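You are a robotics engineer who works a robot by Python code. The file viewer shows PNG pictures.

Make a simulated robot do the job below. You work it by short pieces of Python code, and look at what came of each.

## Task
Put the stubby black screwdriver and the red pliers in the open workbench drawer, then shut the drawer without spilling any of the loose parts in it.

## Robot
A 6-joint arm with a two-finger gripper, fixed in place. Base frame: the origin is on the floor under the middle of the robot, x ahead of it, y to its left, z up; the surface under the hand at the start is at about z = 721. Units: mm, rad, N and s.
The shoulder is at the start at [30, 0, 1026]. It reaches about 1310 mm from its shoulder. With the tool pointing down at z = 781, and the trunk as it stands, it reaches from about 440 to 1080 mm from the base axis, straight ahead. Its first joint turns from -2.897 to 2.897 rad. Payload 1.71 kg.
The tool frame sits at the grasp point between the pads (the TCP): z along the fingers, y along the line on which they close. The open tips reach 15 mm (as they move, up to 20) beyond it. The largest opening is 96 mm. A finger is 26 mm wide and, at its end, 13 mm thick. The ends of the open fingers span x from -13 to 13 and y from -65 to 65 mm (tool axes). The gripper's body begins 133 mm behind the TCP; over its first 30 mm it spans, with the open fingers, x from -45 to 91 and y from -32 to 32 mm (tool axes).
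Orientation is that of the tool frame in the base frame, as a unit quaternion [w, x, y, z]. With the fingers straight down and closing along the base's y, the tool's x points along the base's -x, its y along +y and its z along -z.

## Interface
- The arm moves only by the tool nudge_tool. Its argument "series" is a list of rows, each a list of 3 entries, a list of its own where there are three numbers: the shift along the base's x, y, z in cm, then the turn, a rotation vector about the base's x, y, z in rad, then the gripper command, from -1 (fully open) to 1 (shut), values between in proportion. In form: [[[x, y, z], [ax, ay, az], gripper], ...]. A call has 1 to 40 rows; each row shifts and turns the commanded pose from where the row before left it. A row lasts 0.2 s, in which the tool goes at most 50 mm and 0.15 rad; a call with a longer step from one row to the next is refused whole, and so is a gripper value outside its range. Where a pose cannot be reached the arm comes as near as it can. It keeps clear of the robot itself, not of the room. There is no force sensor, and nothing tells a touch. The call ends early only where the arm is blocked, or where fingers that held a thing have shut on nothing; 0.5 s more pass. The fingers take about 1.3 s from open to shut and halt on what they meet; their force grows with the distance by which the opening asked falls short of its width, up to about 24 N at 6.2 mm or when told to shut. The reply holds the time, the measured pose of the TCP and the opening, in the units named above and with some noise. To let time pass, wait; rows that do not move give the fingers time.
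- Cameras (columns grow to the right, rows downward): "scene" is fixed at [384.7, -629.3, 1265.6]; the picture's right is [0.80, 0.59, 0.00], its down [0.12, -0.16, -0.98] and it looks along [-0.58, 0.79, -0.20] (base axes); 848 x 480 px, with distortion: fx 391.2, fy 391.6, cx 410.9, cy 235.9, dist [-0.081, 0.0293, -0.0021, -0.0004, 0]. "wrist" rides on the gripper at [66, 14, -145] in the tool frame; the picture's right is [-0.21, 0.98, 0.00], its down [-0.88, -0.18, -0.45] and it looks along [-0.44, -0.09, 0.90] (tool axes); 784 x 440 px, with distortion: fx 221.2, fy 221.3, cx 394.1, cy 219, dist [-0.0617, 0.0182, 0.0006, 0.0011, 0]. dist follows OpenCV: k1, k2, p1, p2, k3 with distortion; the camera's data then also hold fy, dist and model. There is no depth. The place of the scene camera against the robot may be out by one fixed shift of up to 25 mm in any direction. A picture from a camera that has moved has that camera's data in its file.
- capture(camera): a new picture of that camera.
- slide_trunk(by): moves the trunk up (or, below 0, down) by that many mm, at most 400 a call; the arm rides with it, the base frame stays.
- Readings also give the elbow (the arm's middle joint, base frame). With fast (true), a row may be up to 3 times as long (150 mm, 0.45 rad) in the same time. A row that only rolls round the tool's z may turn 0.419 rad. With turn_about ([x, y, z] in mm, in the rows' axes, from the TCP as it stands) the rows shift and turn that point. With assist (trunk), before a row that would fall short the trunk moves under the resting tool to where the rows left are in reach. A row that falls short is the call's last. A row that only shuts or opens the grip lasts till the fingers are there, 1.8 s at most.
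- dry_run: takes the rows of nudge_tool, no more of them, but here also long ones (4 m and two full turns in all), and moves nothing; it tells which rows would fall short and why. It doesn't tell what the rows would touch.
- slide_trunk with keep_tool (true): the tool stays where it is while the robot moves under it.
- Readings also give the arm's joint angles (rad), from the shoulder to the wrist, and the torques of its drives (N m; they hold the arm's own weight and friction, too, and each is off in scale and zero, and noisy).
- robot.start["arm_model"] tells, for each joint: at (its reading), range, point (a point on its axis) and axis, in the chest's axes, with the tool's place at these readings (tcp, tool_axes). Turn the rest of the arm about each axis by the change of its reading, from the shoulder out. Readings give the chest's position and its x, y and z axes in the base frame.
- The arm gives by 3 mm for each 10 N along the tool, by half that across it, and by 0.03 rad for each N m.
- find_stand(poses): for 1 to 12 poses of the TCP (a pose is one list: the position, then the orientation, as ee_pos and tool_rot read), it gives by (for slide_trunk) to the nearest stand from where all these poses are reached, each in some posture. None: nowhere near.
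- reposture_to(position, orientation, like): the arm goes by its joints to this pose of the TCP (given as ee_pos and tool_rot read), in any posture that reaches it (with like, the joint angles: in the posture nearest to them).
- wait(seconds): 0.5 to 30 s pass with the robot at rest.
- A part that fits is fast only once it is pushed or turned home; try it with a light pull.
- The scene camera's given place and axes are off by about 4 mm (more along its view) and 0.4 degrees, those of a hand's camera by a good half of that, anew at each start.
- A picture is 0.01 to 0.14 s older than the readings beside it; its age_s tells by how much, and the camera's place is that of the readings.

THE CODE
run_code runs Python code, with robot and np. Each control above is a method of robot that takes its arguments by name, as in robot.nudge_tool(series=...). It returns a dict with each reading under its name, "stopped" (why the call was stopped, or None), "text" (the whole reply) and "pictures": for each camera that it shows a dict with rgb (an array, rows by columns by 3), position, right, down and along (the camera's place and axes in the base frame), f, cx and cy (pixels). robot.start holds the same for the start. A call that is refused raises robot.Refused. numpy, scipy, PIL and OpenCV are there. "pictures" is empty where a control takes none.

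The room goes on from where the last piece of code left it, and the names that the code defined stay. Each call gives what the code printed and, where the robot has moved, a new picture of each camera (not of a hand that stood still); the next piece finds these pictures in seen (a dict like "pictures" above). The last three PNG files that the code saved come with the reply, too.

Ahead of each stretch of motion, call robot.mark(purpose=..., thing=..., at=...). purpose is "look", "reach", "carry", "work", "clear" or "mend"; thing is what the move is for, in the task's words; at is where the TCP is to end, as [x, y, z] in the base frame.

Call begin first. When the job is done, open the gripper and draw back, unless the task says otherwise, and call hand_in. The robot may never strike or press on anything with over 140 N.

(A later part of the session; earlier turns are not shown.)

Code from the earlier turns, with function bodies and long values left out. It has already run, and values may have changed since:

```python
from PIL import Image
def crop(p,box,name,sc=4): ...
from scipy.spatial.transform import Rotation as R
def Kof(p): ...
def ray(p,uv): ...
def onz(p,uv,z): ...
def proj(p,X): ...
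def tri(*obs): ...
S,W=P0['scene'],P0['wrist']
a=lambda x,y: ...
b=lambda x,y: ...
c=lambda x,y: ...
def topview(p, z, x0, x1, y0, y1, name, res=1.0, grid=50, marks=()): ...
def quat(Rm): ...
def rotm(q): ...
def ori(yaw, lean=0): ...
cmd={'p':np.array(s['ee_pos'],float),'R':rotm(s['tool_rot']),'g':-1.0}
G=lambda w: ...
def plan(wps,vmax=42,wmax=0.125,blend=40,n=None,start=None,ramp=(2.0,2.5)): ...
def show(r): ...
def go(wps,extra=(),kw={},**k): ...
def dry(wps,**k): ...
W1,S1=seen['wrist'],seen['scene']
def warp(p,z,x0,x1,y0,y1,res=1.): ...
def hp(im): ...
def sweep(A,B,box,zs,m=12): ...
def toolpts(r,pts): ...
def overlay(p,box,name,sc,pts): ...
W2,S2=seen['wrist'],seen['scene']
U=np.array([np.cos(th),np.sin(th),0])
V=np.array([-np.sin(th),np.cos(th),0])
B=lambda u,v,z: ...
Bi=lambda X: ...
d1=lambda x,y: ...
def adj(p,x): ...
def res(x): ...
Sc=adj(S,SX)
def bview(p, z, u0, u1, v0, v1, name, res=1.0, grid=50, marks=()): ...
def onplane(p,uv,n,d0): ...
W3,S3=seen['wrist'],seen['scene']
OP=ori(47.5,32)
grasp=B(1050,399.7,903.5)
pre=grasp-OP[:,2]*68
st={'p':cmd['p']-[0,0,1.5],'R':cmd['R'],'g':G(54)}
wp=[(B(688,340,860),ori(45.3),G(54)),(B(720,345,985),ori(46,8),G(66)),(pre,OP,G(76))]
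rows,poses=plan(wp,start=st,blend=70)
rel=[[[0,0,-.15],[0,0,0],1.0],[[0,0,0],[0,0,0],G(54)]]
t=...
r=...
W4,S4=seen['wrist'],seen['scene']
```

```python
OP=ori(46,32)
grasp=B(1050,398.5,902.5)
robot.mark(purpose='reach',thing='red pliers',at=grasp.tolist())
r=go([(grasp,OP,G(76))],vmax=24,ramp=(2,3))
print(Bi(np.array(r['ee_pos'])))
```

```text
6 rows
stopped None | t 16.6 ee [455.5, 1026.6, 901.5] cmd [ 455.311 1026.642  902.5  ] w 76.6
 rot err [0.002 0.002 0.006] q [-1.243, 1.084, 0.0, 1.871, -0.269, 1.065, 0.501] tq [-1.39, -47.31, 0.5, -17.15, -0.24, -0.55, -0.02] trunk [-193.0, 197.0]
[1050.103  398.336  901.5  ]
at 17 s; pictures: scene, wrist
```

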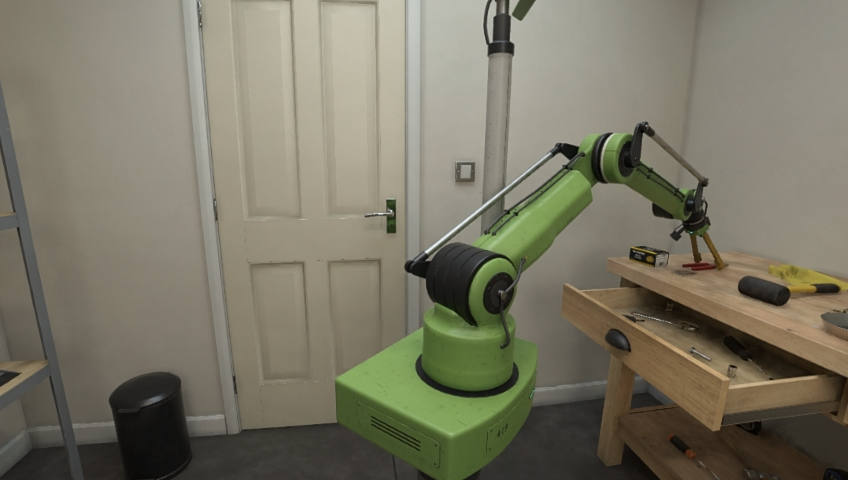

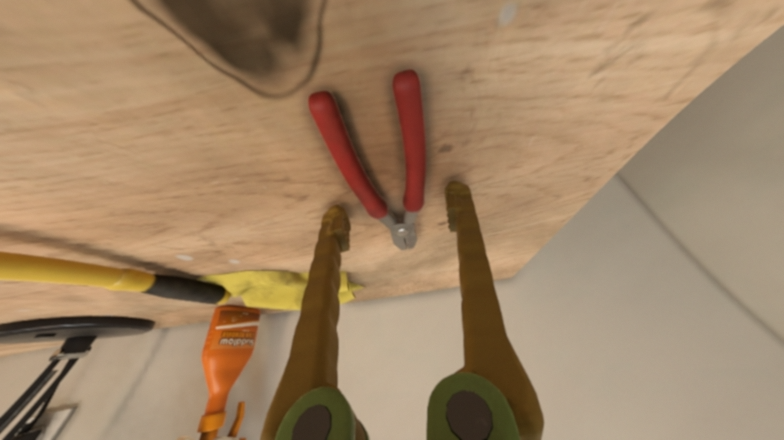

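```python
W5=seen['wrist']
r=robot.nudge_tool(series=[[[0,0,0],[0,0,0],1.0]]);cmd['g']=1.0;show(r)
W6=robot.capture(camera='wrist')['pictures']['wrist'];S6=robot.capture(camera='scene')['pictures']['scene']
crop(W6,(290,55,490,265),'a.png',5)
crop(S6,(660,210,750,290),'b.png',10)
```

```text
stopped None | t 17.9 ee [455.2, 1027.0, 901.8] cmd [ 455.311 1026.642  902.5  ] w 47.6
 rot err [-0.007  0.002 -0.001] q [-1.244, 1.089, 0.0, 1.864, -0.278, 1.073, 0.51] tq [-1.93, -47.23, 0.89, -17.73, -0.23, -0.66, 0.01] trunk [-193.0, 197.0]
at 18 s; pictures: scene, wrist, a.png, b.png
```

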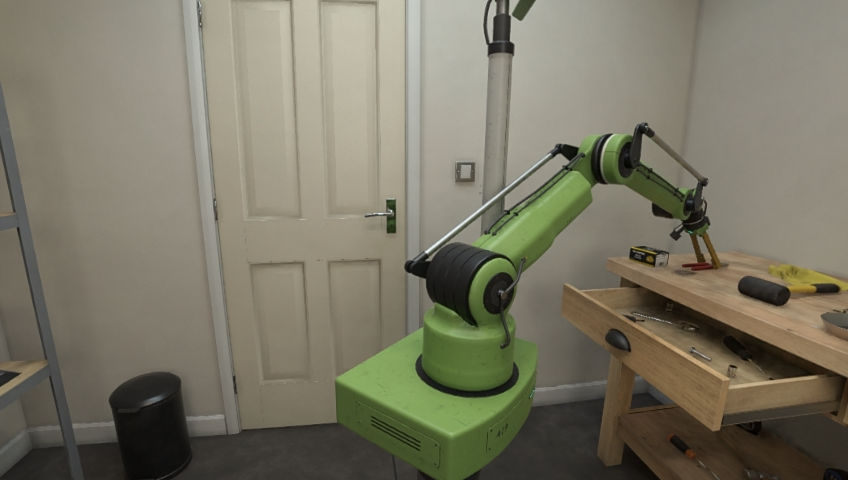

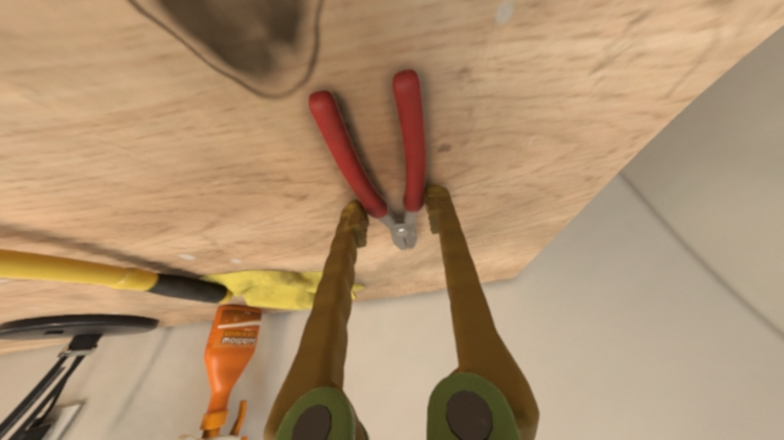

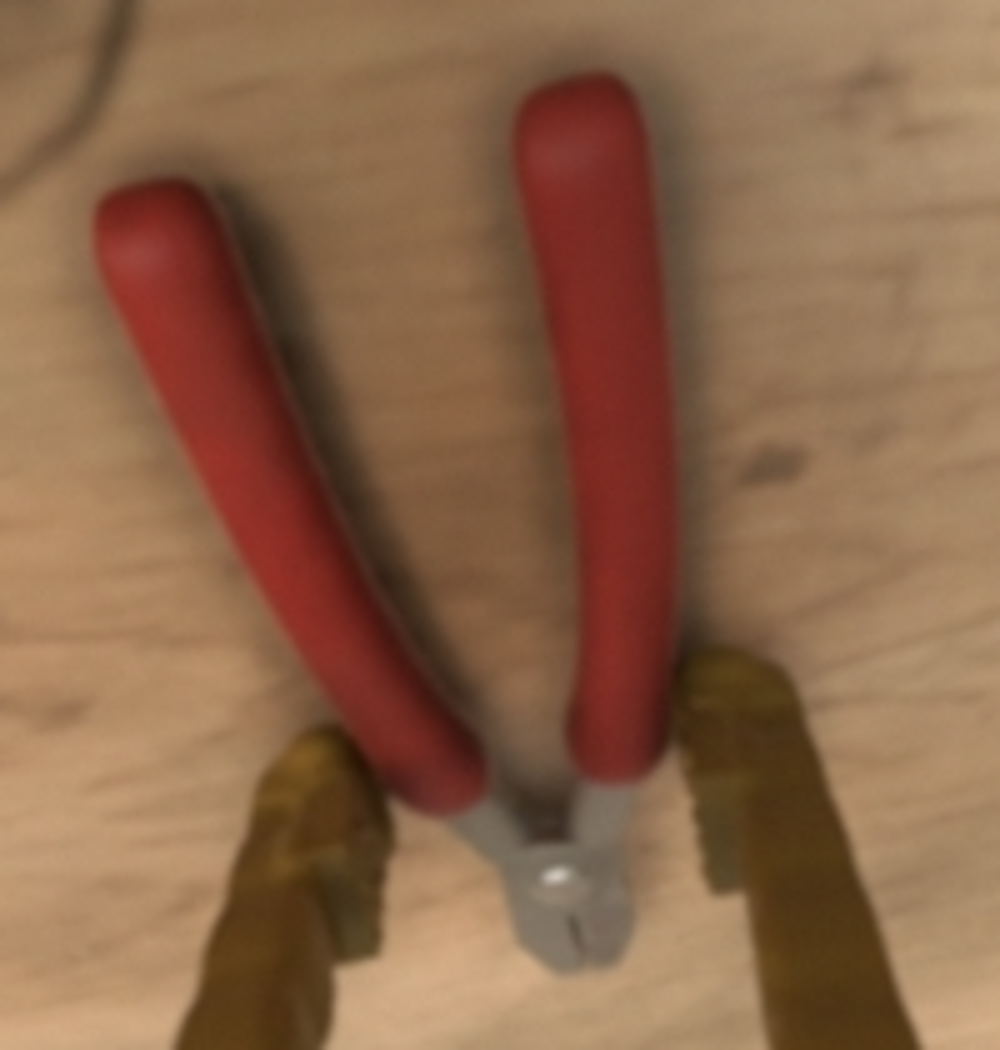

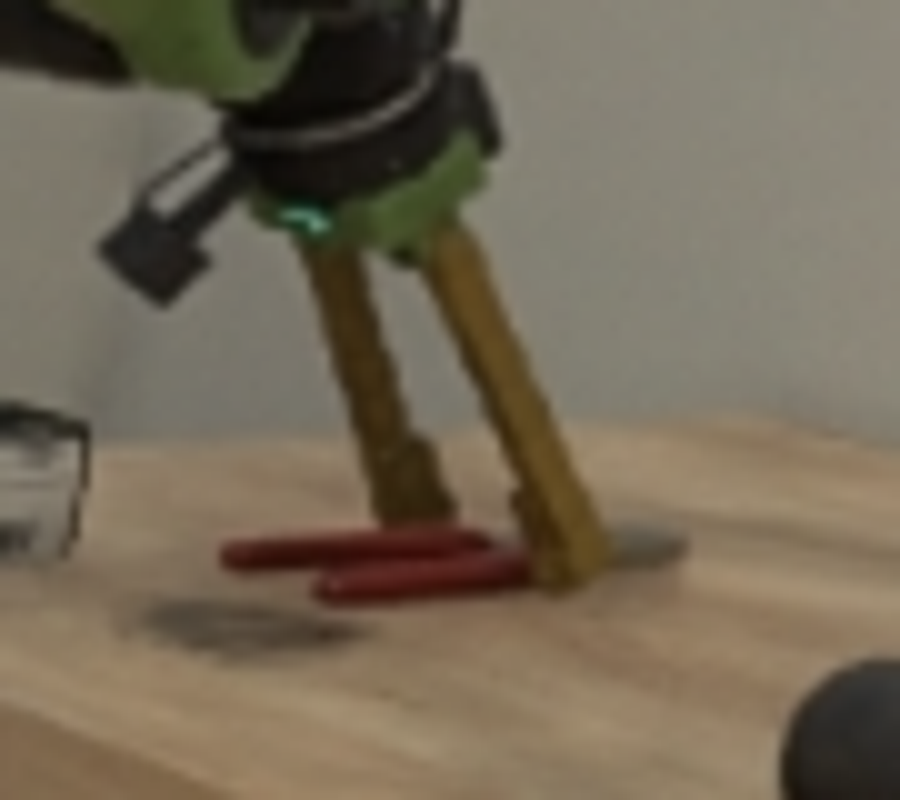

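```python
OQ=ori(45.3,32)
place=B(775,200,742.5)
wp1=[(B(1015,390,950),OP,1)]
wp2=[(B(672,200,965),OQ,1),(B(672,200,805),OQ,1),(B(765,200,772),OQ,1),(place,OQ,1)]
n,t=dry(wp1+wp2,vmax=34,blend=35);print(n,t)
if t.startswith('every'):
    robot.mark(purpose='carry',thing='red pliers',at=place.tolist())
    r=go(wp1,vmax=22)
```

```text
25 every row is in reach
5 rows
stopped None | t 19.2 ee [435.6, 997.1, 951.1] cmd [436.734 995.785 950.   ] w 47.6
 rot err [-0.006  0.001 -0.   ] q [-1.255, 0.962, 0.0, 1.88, -0.283, 1.075, 0.52] tq [-1.43, -44.99, 0.7, -17.97, -0.5, -0.63, 0.05] trunk [-193.0, 197.0]
at 19 s; pictures: scene, wrist
```

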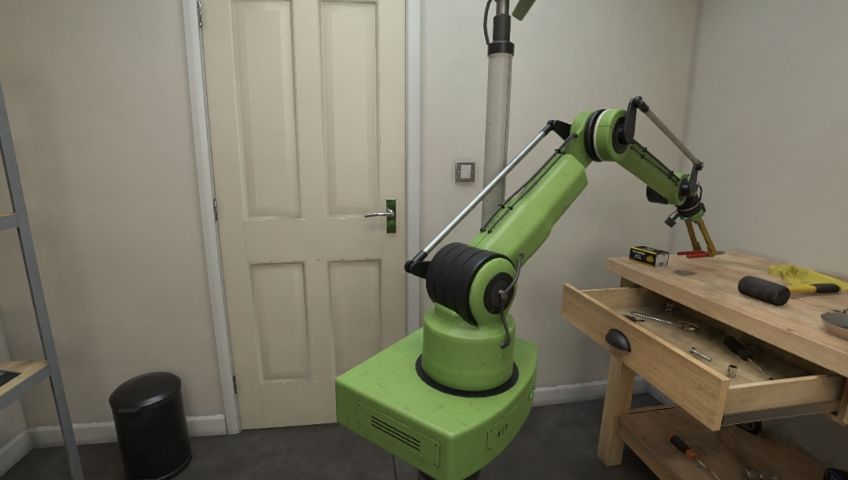

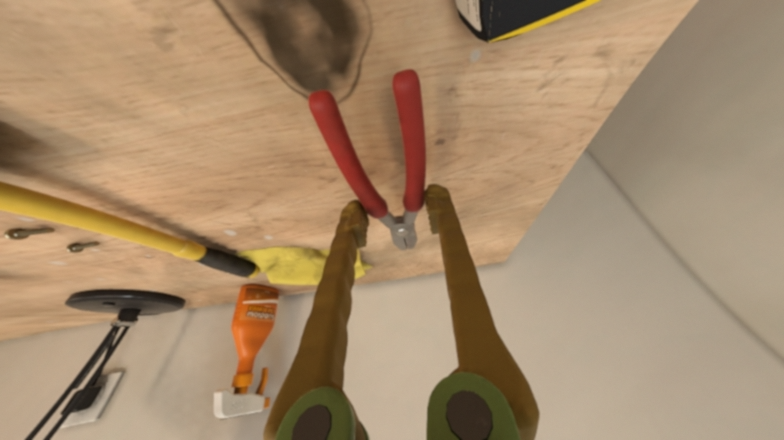

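```python
wp2=[(B(672,200,955),OQ,1),(B(672,200,803),OQ,1),(B(765,200,772),OQ,1),(place,OQ,1)]
kw=dict(vmax=32,blend=35,ramp=(2.5,5))
rows,poses=plan(wp2,**kw);print(np.array([Bi(p[0]) for p in poses]).round(0).tolist())
n,t=dry(wp2,**kw);print(n,t)
if t.startswith('every'):
    r=go(wp2,**kw);print(Bi(np.array(r['ee_pos'])))
```

```text
[[1009.0, 387.0, 950.0], [993.0, 378.0, 950.0], [966.0, 363.0, 951.0], [939.0, 348.0, 951.0], [911.0, 332.0, 952.0], [883.0, 317.0, 952.0], [856.0, 302.0, 952.0], [828.0, 286.0, 953.0], [800.0, 271.0, 953.0], [772.0, 256.0, 954.0], [745.0, 240.0, 954.0], [717.0, 225.0, 954.0], [691.0, 211.0, 953.0], [676.0, 202.0, 939.0], [672.0, 200.0, 911.0], [672.0, 200.0, 880.0], [672.0, 200.0, 848.0], [676.0, 200.0, 819.0], [692.0, 200.0, 799.0], [719.0, 200.0, 787.0], [745.0, 200.0, 777.0], [762.0, 200.0, 766.0], [771.0, 200.0, 755.0], [774.0, 200.0, 746.0], [775.0, 200.0, 742.0]]
25 every row is in reach
25 rows
stopped None | t 24.5 ee [401.5, 692.6, 744.9] cmd [402.971 691.549 742.5  ] w 47.6
 rot err [-0.003  0.003  0.006] q [-1.154, 0.785, 0.0, 2.691, -0.227, 1.051, 0.417] tq [-0.98, -32.93, 0.68, -9.77, -0.32, -0.86, 0.06] trunk [-193.0, 197.0]
[774.713 201.785 744.9  ]
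at 25 s; pictures: scene, wrist
```

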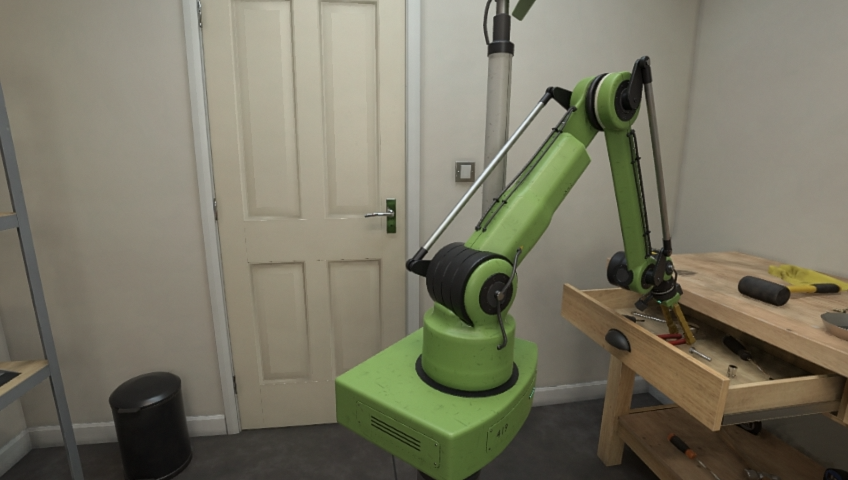

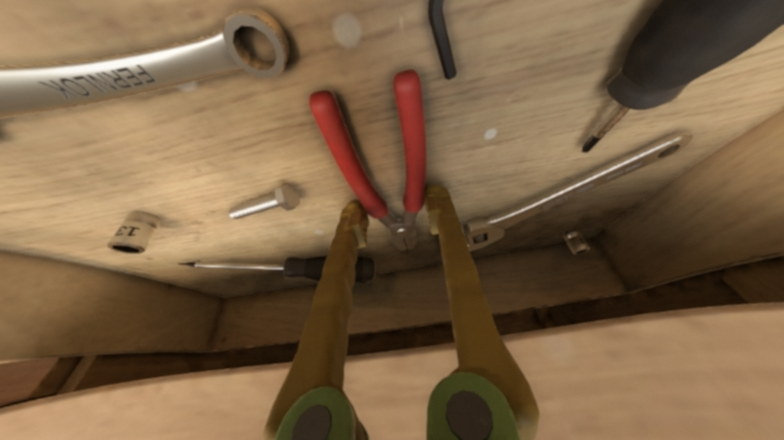

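```python
W7,S7=seen['wrist'],seen['scene'];r7=r
for n,o_ in [('dot',[(W3,(240,212)),(W7,(346.5,30))]),('dot',[(W,c(446,598)),(W7,(346.5,30))]),('dot2',[(W,c(592,566)),(W7,(490,134))]),('hex end',[(W3,(292,229.5)),(W7,(450,76))])]:
    X,e=tri(*o_);print(n,Bi(X),e)
crop(W7,(0,280,392,440),'a.png',3)
crop(S,(760,340,848,450),'b.png',10)
crop(S,(580,250,680,480),'c.png',5)
for uv in [a(198,945),a(235,985),a(295,978)]:print('leg foot',Bi(onz(Sc,uv,0)))
for uv in [c(920,262),c(1050,222)]:
    print('leg edge',[Bi(onplane(W,uv,U,u)).round(0).tolist() for u in (800,830,860)])
for uv in [(640,297),(750,385)]:
    print('leg edge W3',[Bi(onplane(W3,uv,U,u)).round(0).tolist() for u in (800,830,860)])
for uv in [a(290,232),a(250,545),a(198,940)]:
    print('leg edge S',[Bi(onplane(Sc,uv,U,u)).round(0).tolist() for u in (800,830,860)])
```

```text
dot [670.962 202.405 717.374] [0.0, 0.0]
dot [670.996 202.865 719.078] [0.5, 0.5]
dot2 [739.912 273.209 719.8  ] [0.1, 0.1]
hex end [695.868 245.207 722.513] [1.0, 1.0]
leg foot [819.313 545.015   0.   ]
leg foot [823.733 486.129   0.   ]
leg foot [892.222 483.001   0.   ]
leg edge [[800.0, 527.0, 695.0], [830.0, 561.0, 622.0], [860.0, 595.0, 550.0]]
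leg edge [[800.0, 528.0, 797.0], [830.0, 562.0, 736.0], [860.0, 596.0, 675.0]]
leg edge W3 [[800.0, 533.0, 759.0], [830.0, 563.0, 737.0], [860.0, 593.0, 715.0]]
leg edge W3 [[800.0, 527.0, 821.0], [830.0, 556.0, 809.0], [860.0, 584.0, 797.0]]
leg edge S [[800.0, 532.0, 813.0], [830.0, 570.0, 799.0], [860.0, 608.0, 786.0]]
leg edge S [[800.0, 530.0, 489.0], [830.0, 568.0, 466.0], [860.0, 606.0, 442.0]]
leg edge S [[800.0, 522.0, 30.0], [830.0, 560.0, -8.0], [860.0, 597.0, -45.0]]
at 25 s; pictures: a.png, b.png, c.png
```

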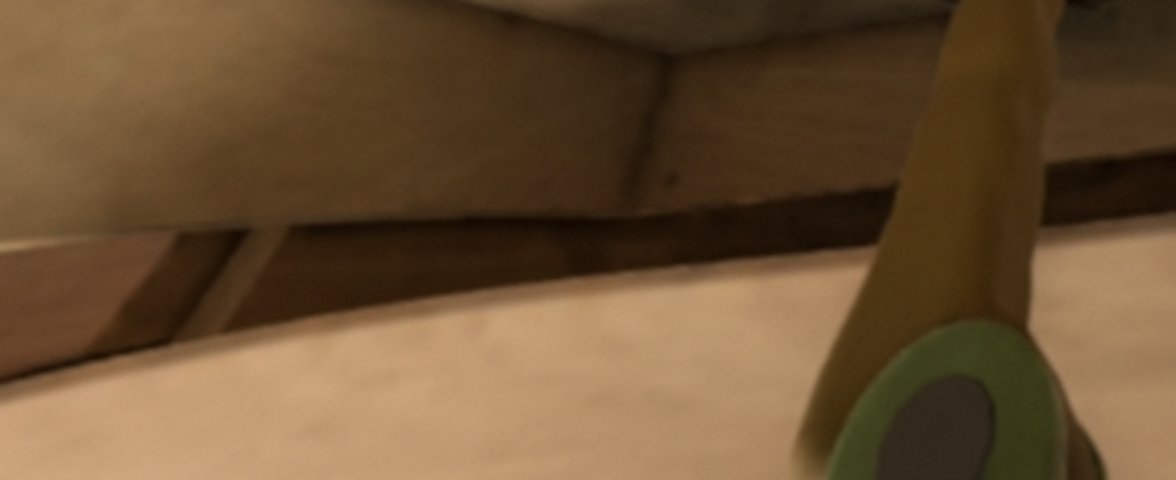

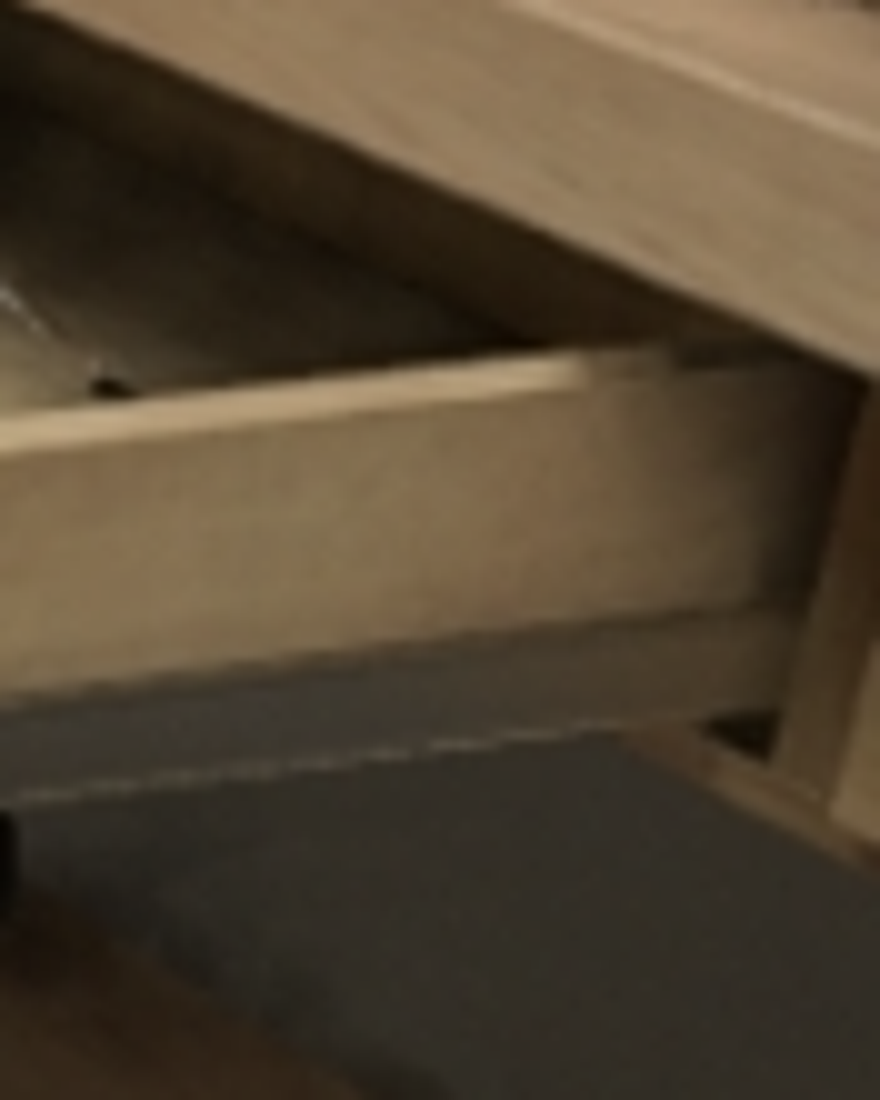

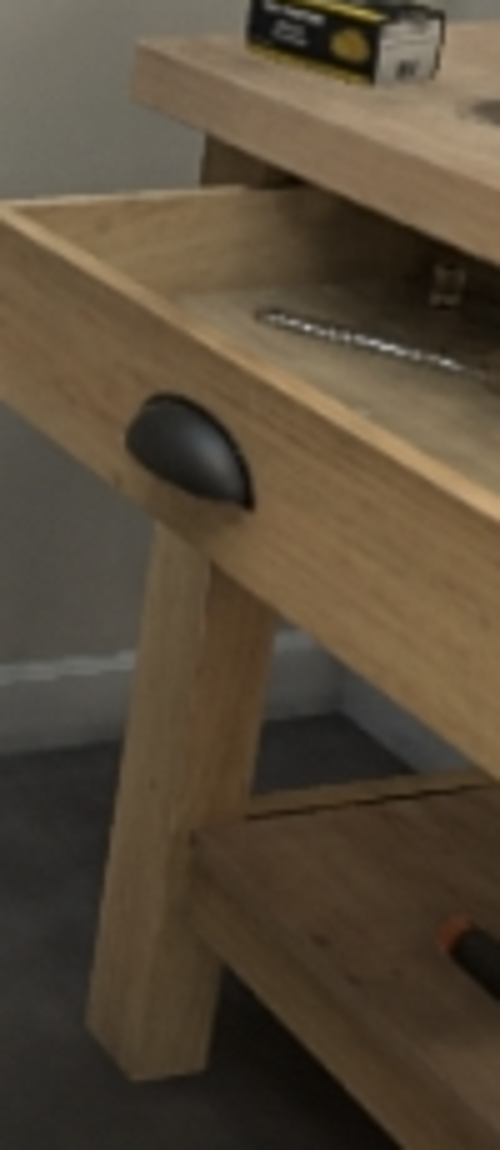

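```python
for uv in [(58.5,357),(37,392),(82,357),(58,392)]: print(Bi(onplane(W7,uv,V,-150)))
print(Bi(onplane(Sc,(843,420),V,-150)))
tipc=np.array([-6.5,0,13.5])   # middle of the rounded leading corner of the shut fingers
def pushpose(u,L,v=250,z=750):
    Rm=ori(45.3,L);return (B(u-7,v,z)-Rm@tipc,Rm,1)
Lof=lambda u: float(np.interp(u,[530,790],[18,52]))
st={'p':cmd['p']-[0,0,3.5],'R':cmd['R'],'g':G(64)}
rel=[[[0,0,-.35],[0,0,0],1.0],[[0,0,0],[0,0,0],G(64)]]
wp3=[(B(705,205,875),ori(45.3,28),G(64)),(B(490,250,885),ori(45.3,14),1),pushpose(505,14,z=790),pushpose(518,17)]
rows,poses=plan(wp3,start=st,blend=45);print(np.array([Bi(p[0]) for p in poses]).round(0).tolist())
wp4=[pushpose(u,Lof(u)) for u in (530,600,700,790,830)]
rows4,_=plan(wp4,start=dict(zip('pRg',wp3[-1])))
print(len(rows),len(rows4),robot.dry_run(series=rel+rows+rows4)['text'])
p,Rm,_=pushpose(826,52)
for q in ([-13,0,-60],[-13,0,-100],[-45,0,-133],[-58,0,-133],[-58,0,-170],[91,0,-133]):print(q,Bi(p+Rm@q))
```

```text
[ 830.373 -150.     797.496]
[ 833.724 -150.     822.213]
[ 845.225 -150.     799.112]
[ 845.607 -150.     825.232]
[ 866.694 -150.     693.281]
[[771.0, 200.0, 748.0], [757.0, 201.0, 774.0], [739.0, 203.0, 809.0], [721.0, 204.0, 843.0], [696.0, 207.0, 867.0], [663.0, 214.0, 877.0], [625.0, 222.0, 879.0], [587.0, 230.0, 880.0], [549.0, 238.0, 882.0], [514.0, 245.0, 880.0], [494.0, 249.0, 862.0], [490.0, 250.0, 828.0], [493.0, 250.0, 791.0], [499.0, 250.0, 768.0], [501.0, 250.0, 761.0]]
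15 10 every row is in reach
[-13, 0, -60] [765.083 250.    800.373]
[-13, 0, -100] [733.563 250.    825.   ]
[-45, 0, -133] [727.259 250.    870.533]
[-58, 0, -133] [735.263 250.    880.777]
[-58, 0, -170] [706.107 250.    903.556]
[91, 0, -133] [643.529 250.    763.363]
at 25 s; pictures: scene, wrist
```

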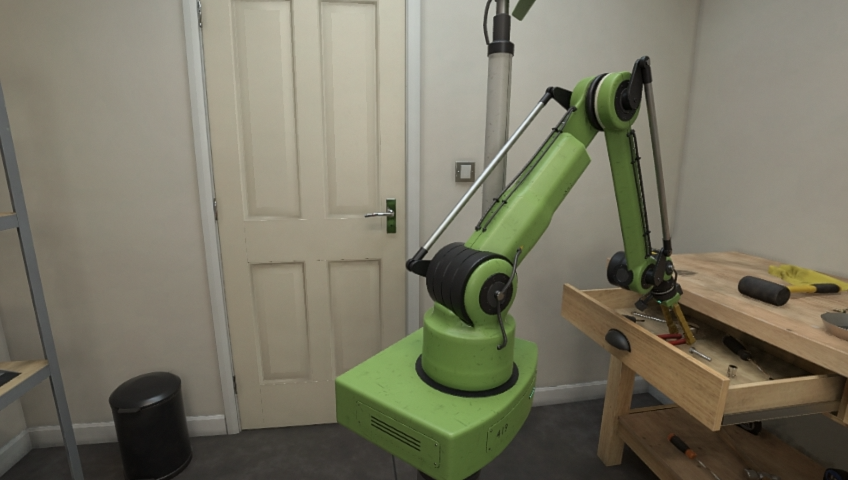

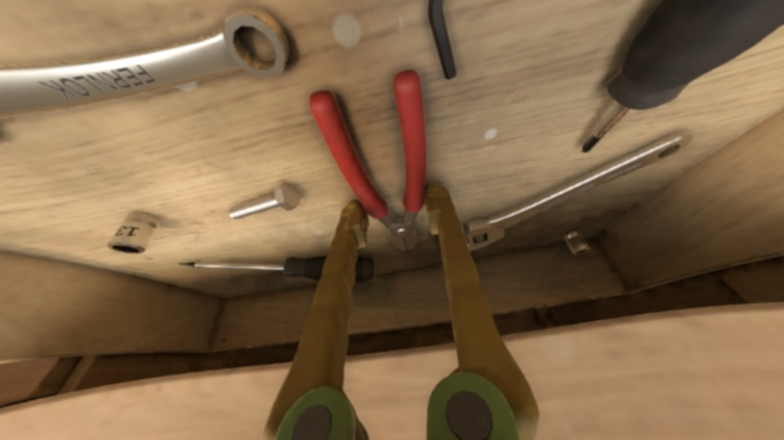

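```python
robot.mark(purpose='clear',thing='red pliers',at=st['p'].tolist())
r=robot.nudge_tool(series=rel);cmd.update(st);show(r)
W8=robot.capture(camera='wrist')['pictures']['wrist'];Image.fromarray(W8['rgb']).save('a.png')
if not r['stopped'] and r['grip_width']>58:
    robot.mark(purpose='reach',thing='workbench drawer',at=wp3[-1][0].tolist())
    r=go(wp3,blend=45);print(Bi(np.array(r['ee_pos'])))
```

```text
stopped None | t 25.4 ee [401.8, 691.1, 740.3] cmd [402.971 691.549 739.   ] w 64.4
 rot err [ 0.002 -0.003  0.006] q [-1.155, 0.792, 0.0, 2.704, -0.232, 1.042, 0.419] tq [-1.61, -32.19, 0.93, -8.2, 0.16, 0.04, 0.15] trunk [-193.0, 197.0]
15 rows
stopped None | t 28.8 ee [175.1, 530.9, 763.0] cmd [174.586 531.843 761.01 ] w 0.1
 rot err [-0.001  0.002  0.003] q [-1.408, 0.555, 0.0, 2.876, -0.188, 1.328, 0.635] tq [-0.76, -24.68, 0.63, -6.31, -0.33, -0.06, -0.03] trunk [-193.0, 197.0]
[500.528 248.971 763.   ]
at 29 s; pictures: scene, wrist, a.png
```

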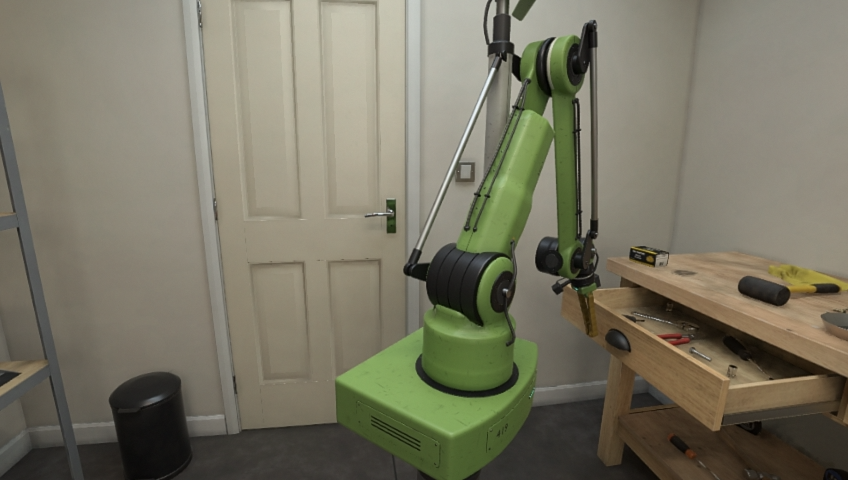

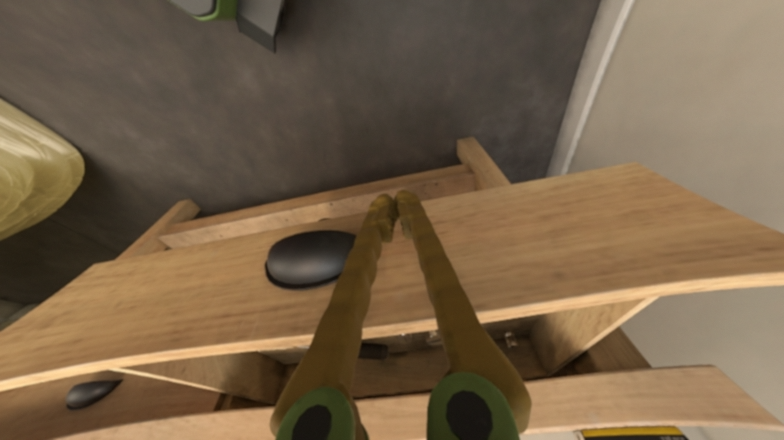

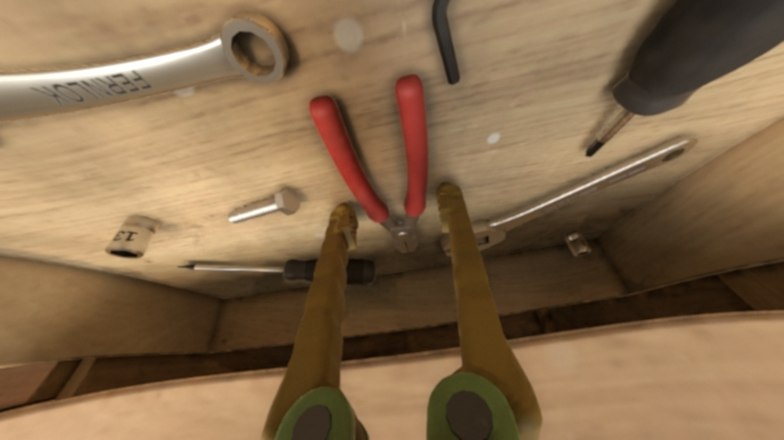

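```python
W9,S9=seen['wrist'],seen['scene']
for o_ in ([(W9,(637,164)),(Sc,a(54,385))],[(W9,(95,264)),(Sc,a(657,842))]):
    X,e=tri(*o_);print(Bi(X),e)
def rows_to(poses):
    rows=[];p0,R0_=cmd['p'],cmd['R']
    for p,Rm,g in poses:
        rows.append([((p-p0)/10).tolist(),R.from_matrix(Rm@R0_.T).as_rotvec().tolist(),float(g)]);p0,R0_=p,Rm
    return rows
steps=[5,7,7,8,11,14,17]+[19]*9+[17,14,11,7,4]
us=518+np.cumsum(steps);print(us)
Lof=lambda u: float(np.interp(u,[518,790],[17,52]))
poses=[pushpose(u,Lof(u)) for u in us]
rows=rows_to(poses)
t=robot.dry_run(series=rows)['text'];print(t)
if t.startswith('every'):
    robot.mark(purpose='work',thing='workbench drawer',at=pushpose(828,52)[0].tolist())
    r=robot.nudge_tool(series=rows);cmd.update(dict(zip('pRg',poses[-1])));show(r);print(Bi(np.array(r['ee_pos'])),Bi(cmd['p']))
```

```text
[563.224 520.838 681.036] [1.1, 1.1]
[ 538.169 -141.354  704.439] [1.1, 1.1]
[523 530 537 545 556 570 587 606 625 644 663 682 701 720 739 758 775 789
 800 807 811]
every row is in reach
stopped None | t 33.4 ee [373.9, 734.3, 754.6] cmd [377.532 736.925 753.189] w 0.1
 rot err [-0.006  0.003  0.002] q [-1.258, 0.857, 0.0, 2.817, -0.534, 0.791, 0.684] tq [2.07, -30.17, 0.71, -11.72, -1.38, -2.4, 0.04] trunk [-193.0, 197.0]
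[784.939 250.735 754.6  ] [789.36  250.    753.189]
at 33 s; pictures: scene, wrist
```

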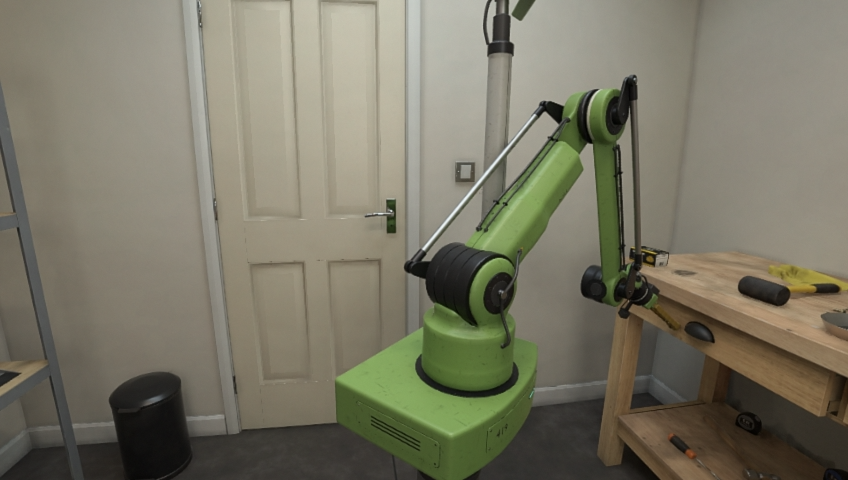

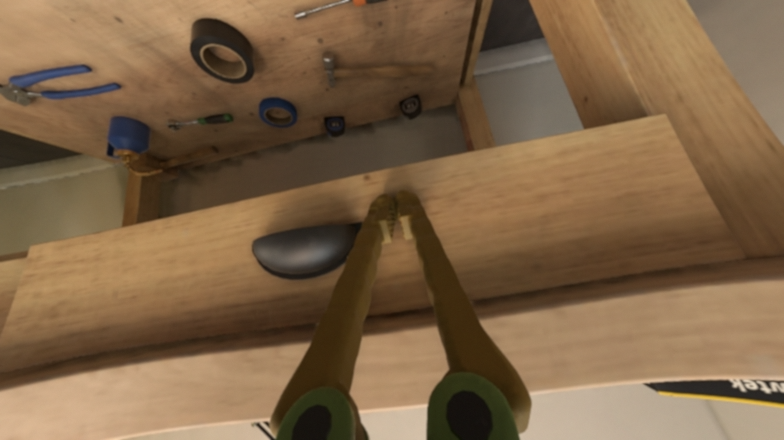

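```python
W10,S10=seen['wrist'],seen['scene'];r10=r
crop(S10,(788,350,848,440),'a.png',12)
crop(W10,(0,215,100,345),'b.png',8)
crop(S10,(590,250,740,370),'c.png',7)
for uv in [(30,245),(666,114),(200,210),(500,146),(2,261),(26,257)]:print(uv,Bi(onz(W10,uv,705)))
```

```text
(30, 245) [ 815.488 -156.4    705.   ]
(666, 114) [816.288 492.811 705.   ]
(200, 210) [815.779  50.611 705.   ]
(500, 146) [815.017 351.083 705.   ]
(2, 261) [ 846.661 -256.024  705.   ]
(26, 257) [ 847.733 -230.319  705.   ]
at 33 s; pictures: a.png, b.png, c.png
```

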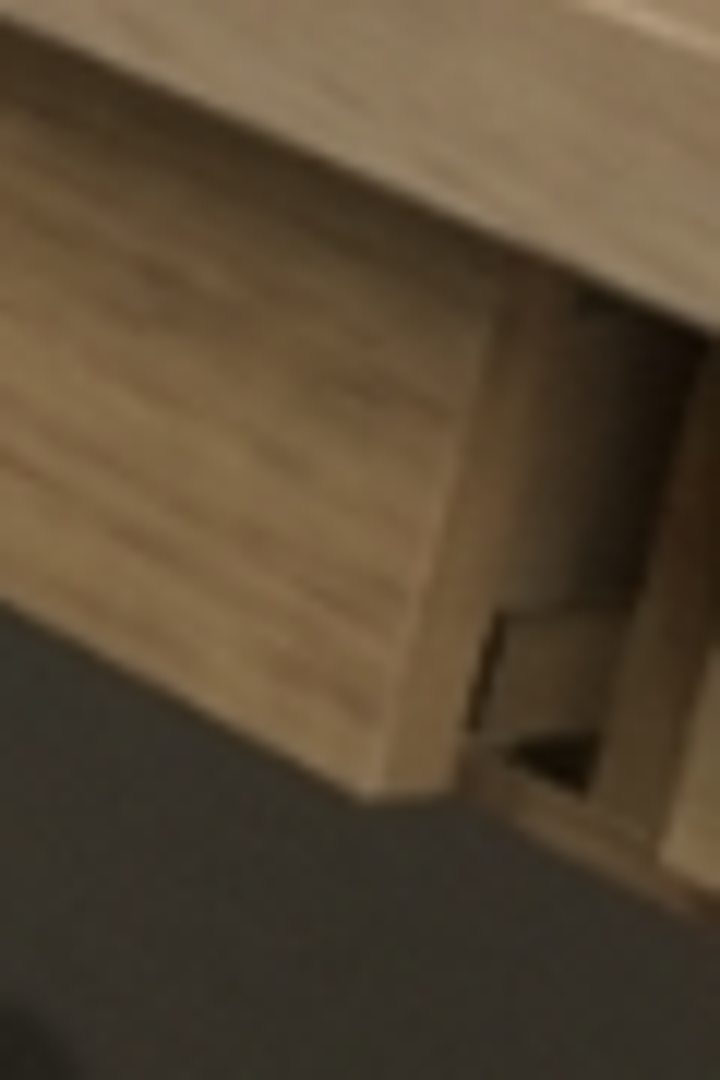

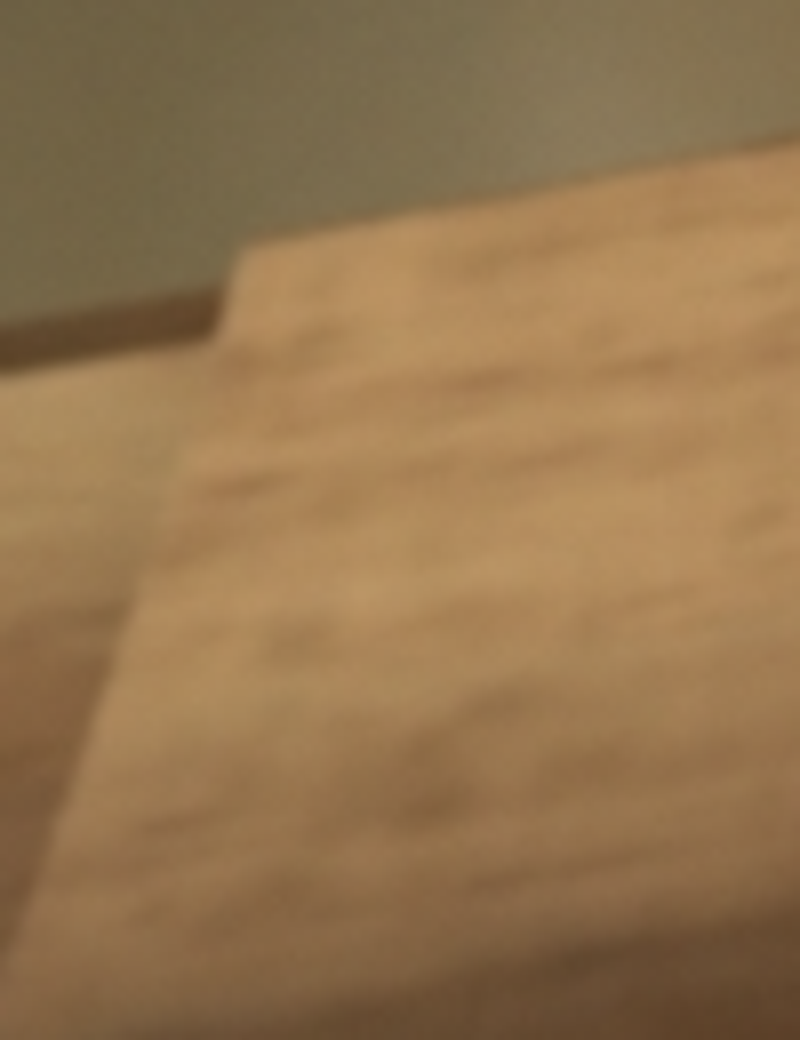

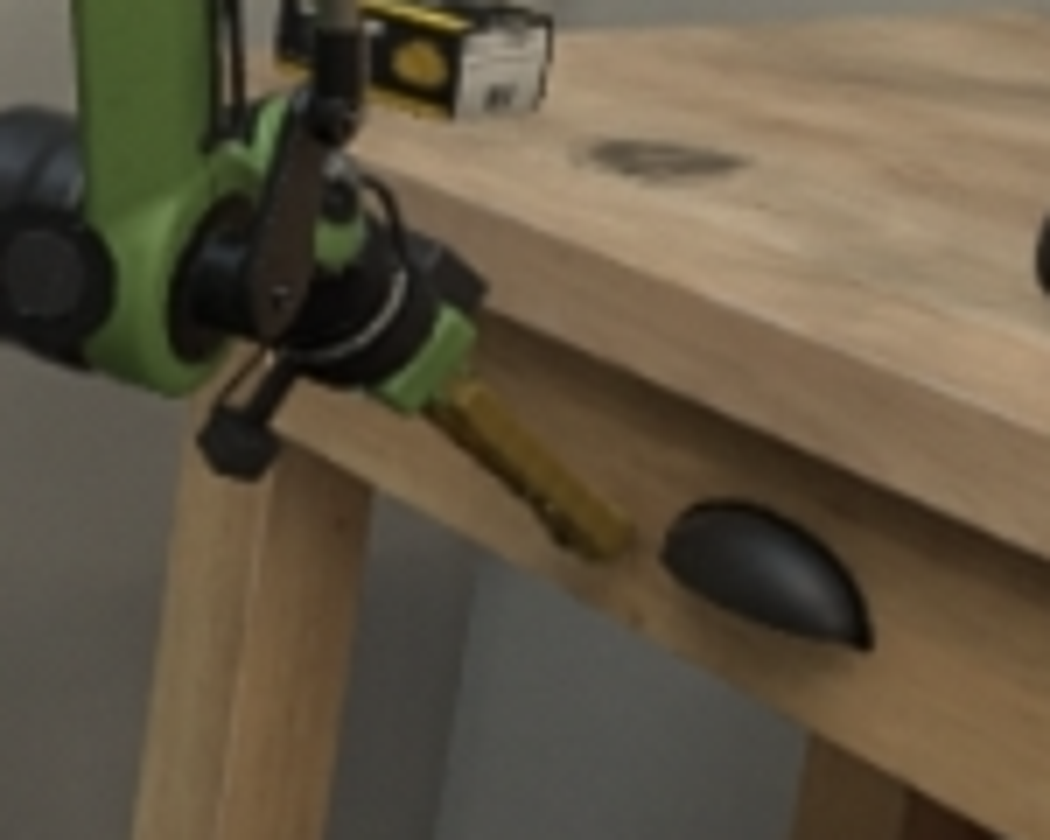

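```python
e=lambda x,y:(788+x/12-.5,350+y/12-.5)
for uv in [e(372,800),e(452,792),e(0,598),e(662,862),e(718,892)]:print(Bi(onz(Sc,uv,709)))
for uv in [(30,245),(666,114),(200,210),(500,146),(0,261.5),(26,257.3)]:print(uv,Bi(onz(W10,uv,709)))
p,Rm,_=pushpose(845,52)
for q in ([-13,0,-60],[-13,0,-100],[-58,0,-133]):print(q,Bi(p+Rm@q))
us=811+np.cumsum([3,6,7,6,4,2])
poses=[pushpose(u,52) for u in us];rows=rows_to(poses)
t=robot.dry_run(series=rows)['text'];print(t)
if t.startswith('every'):
    robot.mark(purpose='work',thing='workbench drawer',at=pushpose(840,52)[0].tolist())
    r=robot.nudge_tool(series=rows);cmd.update(dict(zip('pRg',poses[-1])));show(r);print(Bi(np.array(r['ee_pos'])),Bi(cmd['p']))
    W11=robot.capture(camera='wrist')['pictures']['wrist'];S11=robot.capture(camera='scene')['pictures']['scene']
    crop(S11,(788,350,848,440),'a.png',12)
    crop(W11,(0,215,100,345),'b.png',8)
```

```text
[ 800.476 -148.751  709.   ]
[ 817.421 -149.03   709.   ]
[799.467 -89.548 709.   ]
[ 831.321 -169.083  709.   ]
[ 831.178 -176.504  709.   ]
(30, 245) [ 807.038 -137.24   709.   ]
(666, 114) [807.802 482.462 709.   ]
(200, 210) [807.316  60.362 709.   ]
(500, 146) [806.589 347.176 709.   ]
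(0, 261.5) [ 837.244 -235.506  709.   ]
(26, 257.3) [ 838.77  -209.855  709.   ]
[-13, 0, -60] [784.083 250.    800.373]
[-13, 0, -100] [752.563 250.    825.   ]
[-58, 0, -133] [754.263 250.    880.777]
every row is in reach
stopped None | t 34.9 ee [394.8, 753.9, 755.8] cmd [397.227 756.828 753.189] w 0.1
 rot err [-0.003  0.004  0.004] q [-1.239, 0.876, 0.0, 2.775, -0.517, 0.777, 0.66] tq [2.45, -30.9, 0.73, -11.17, -1.09, -1.34, 0.08] trunk [-193.0, 197.0]
[813.572 249.666 755.8  ] [817.36  250.    753.189]
at 35 s; pictures: scene, wrist, a.png, b.png
```

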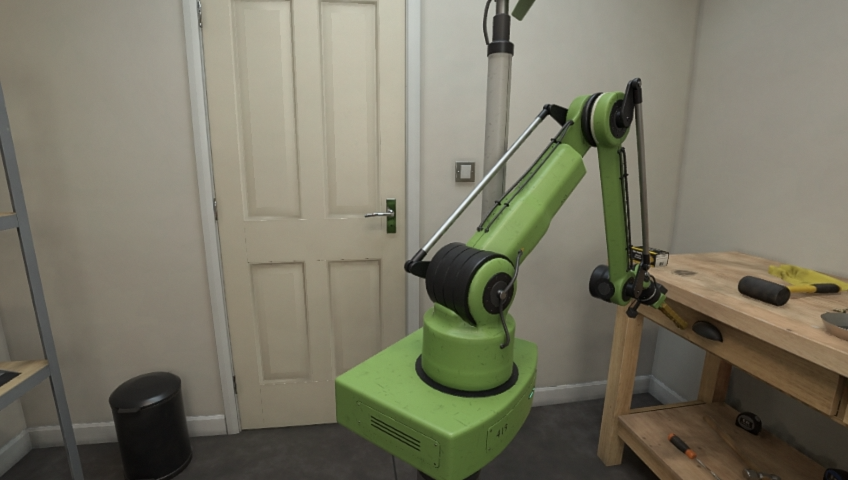

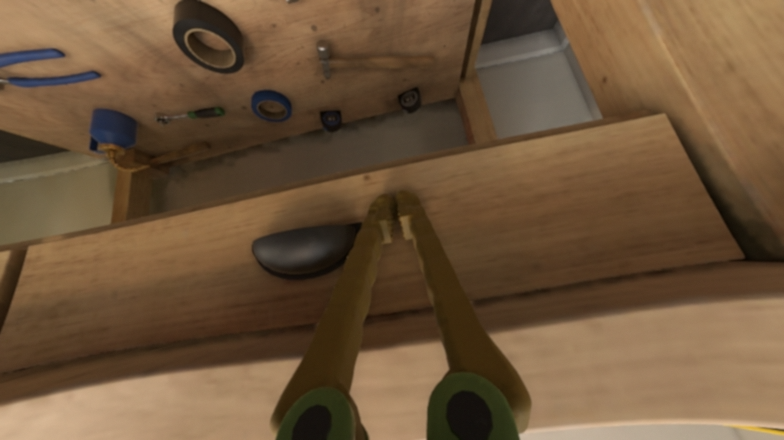

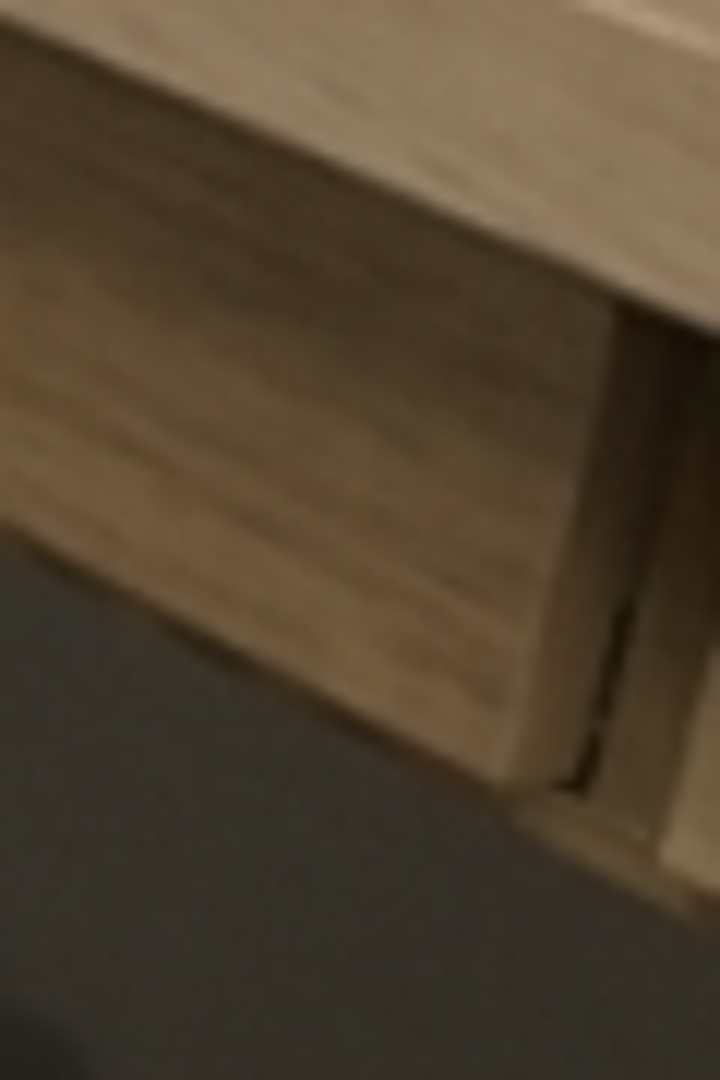

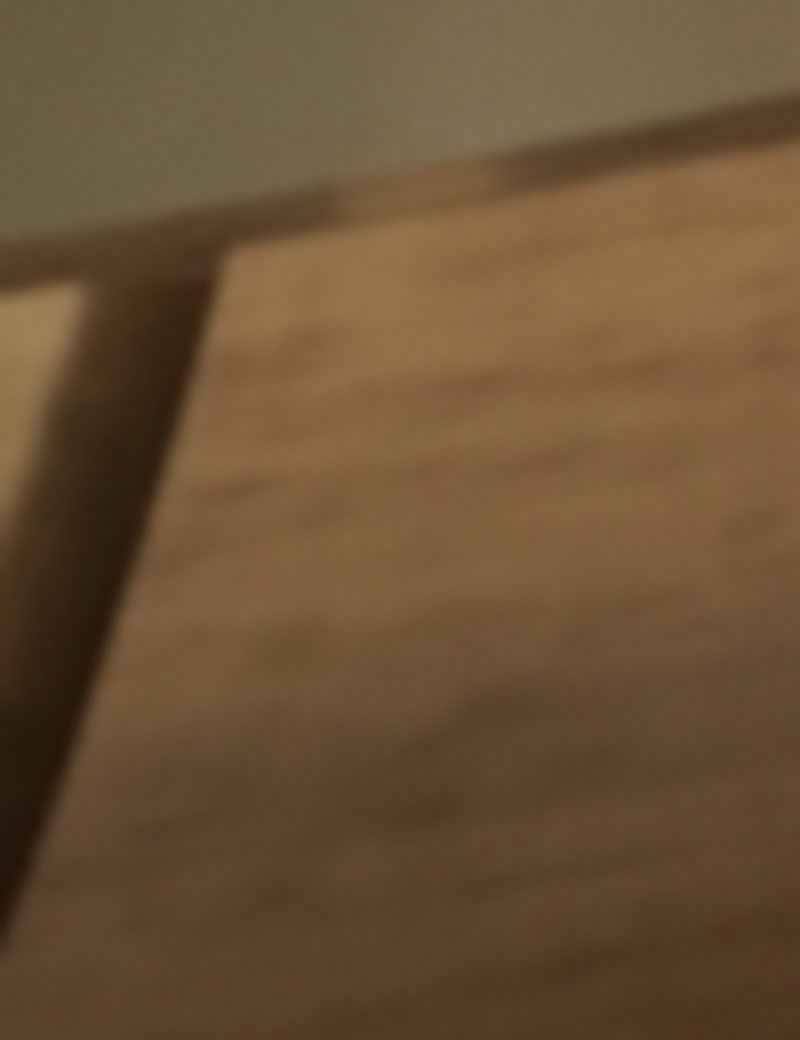

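```python
poses=[pushpose(u,52) for u in (842,845)];rows=rows_to(poses)
r=robot.nudge_tool(series=rows);cmd.update(dict(zip('pRg',poses[-1])));show(r);print(Bi(np.array(r['ee_pos'])),Bi(cmd['p']))
W12=robot.capture(camera='wrist')['pictures']['wrist'];S12=robot.capture(camera='scene')['pictures']['scene']
crop(S12,(788,350,848,440),'a.png',12)
crop(W12,(0,215,100,345),'b.png',8)
```

```text
stopped None | t 35.5 ee [395.2, 756.3, 755.1] cmd [401.447 761.093 753.189] w 0.1
 rot err [-0.006  0.005  0.003] q [-1.237, 0.876, 0.0, 2.77, -0.513, 0.782, 0.658] tq [5.33, -27.81, 0.52, -18.83, -2.1, -5.02, -0.05] trunk [-193.0, 197.0]
[815.559 251.069 755.1  ] [823.36  250.    753.189]
at 36 s; pictures: scene, wrist, a.png, b.png
```

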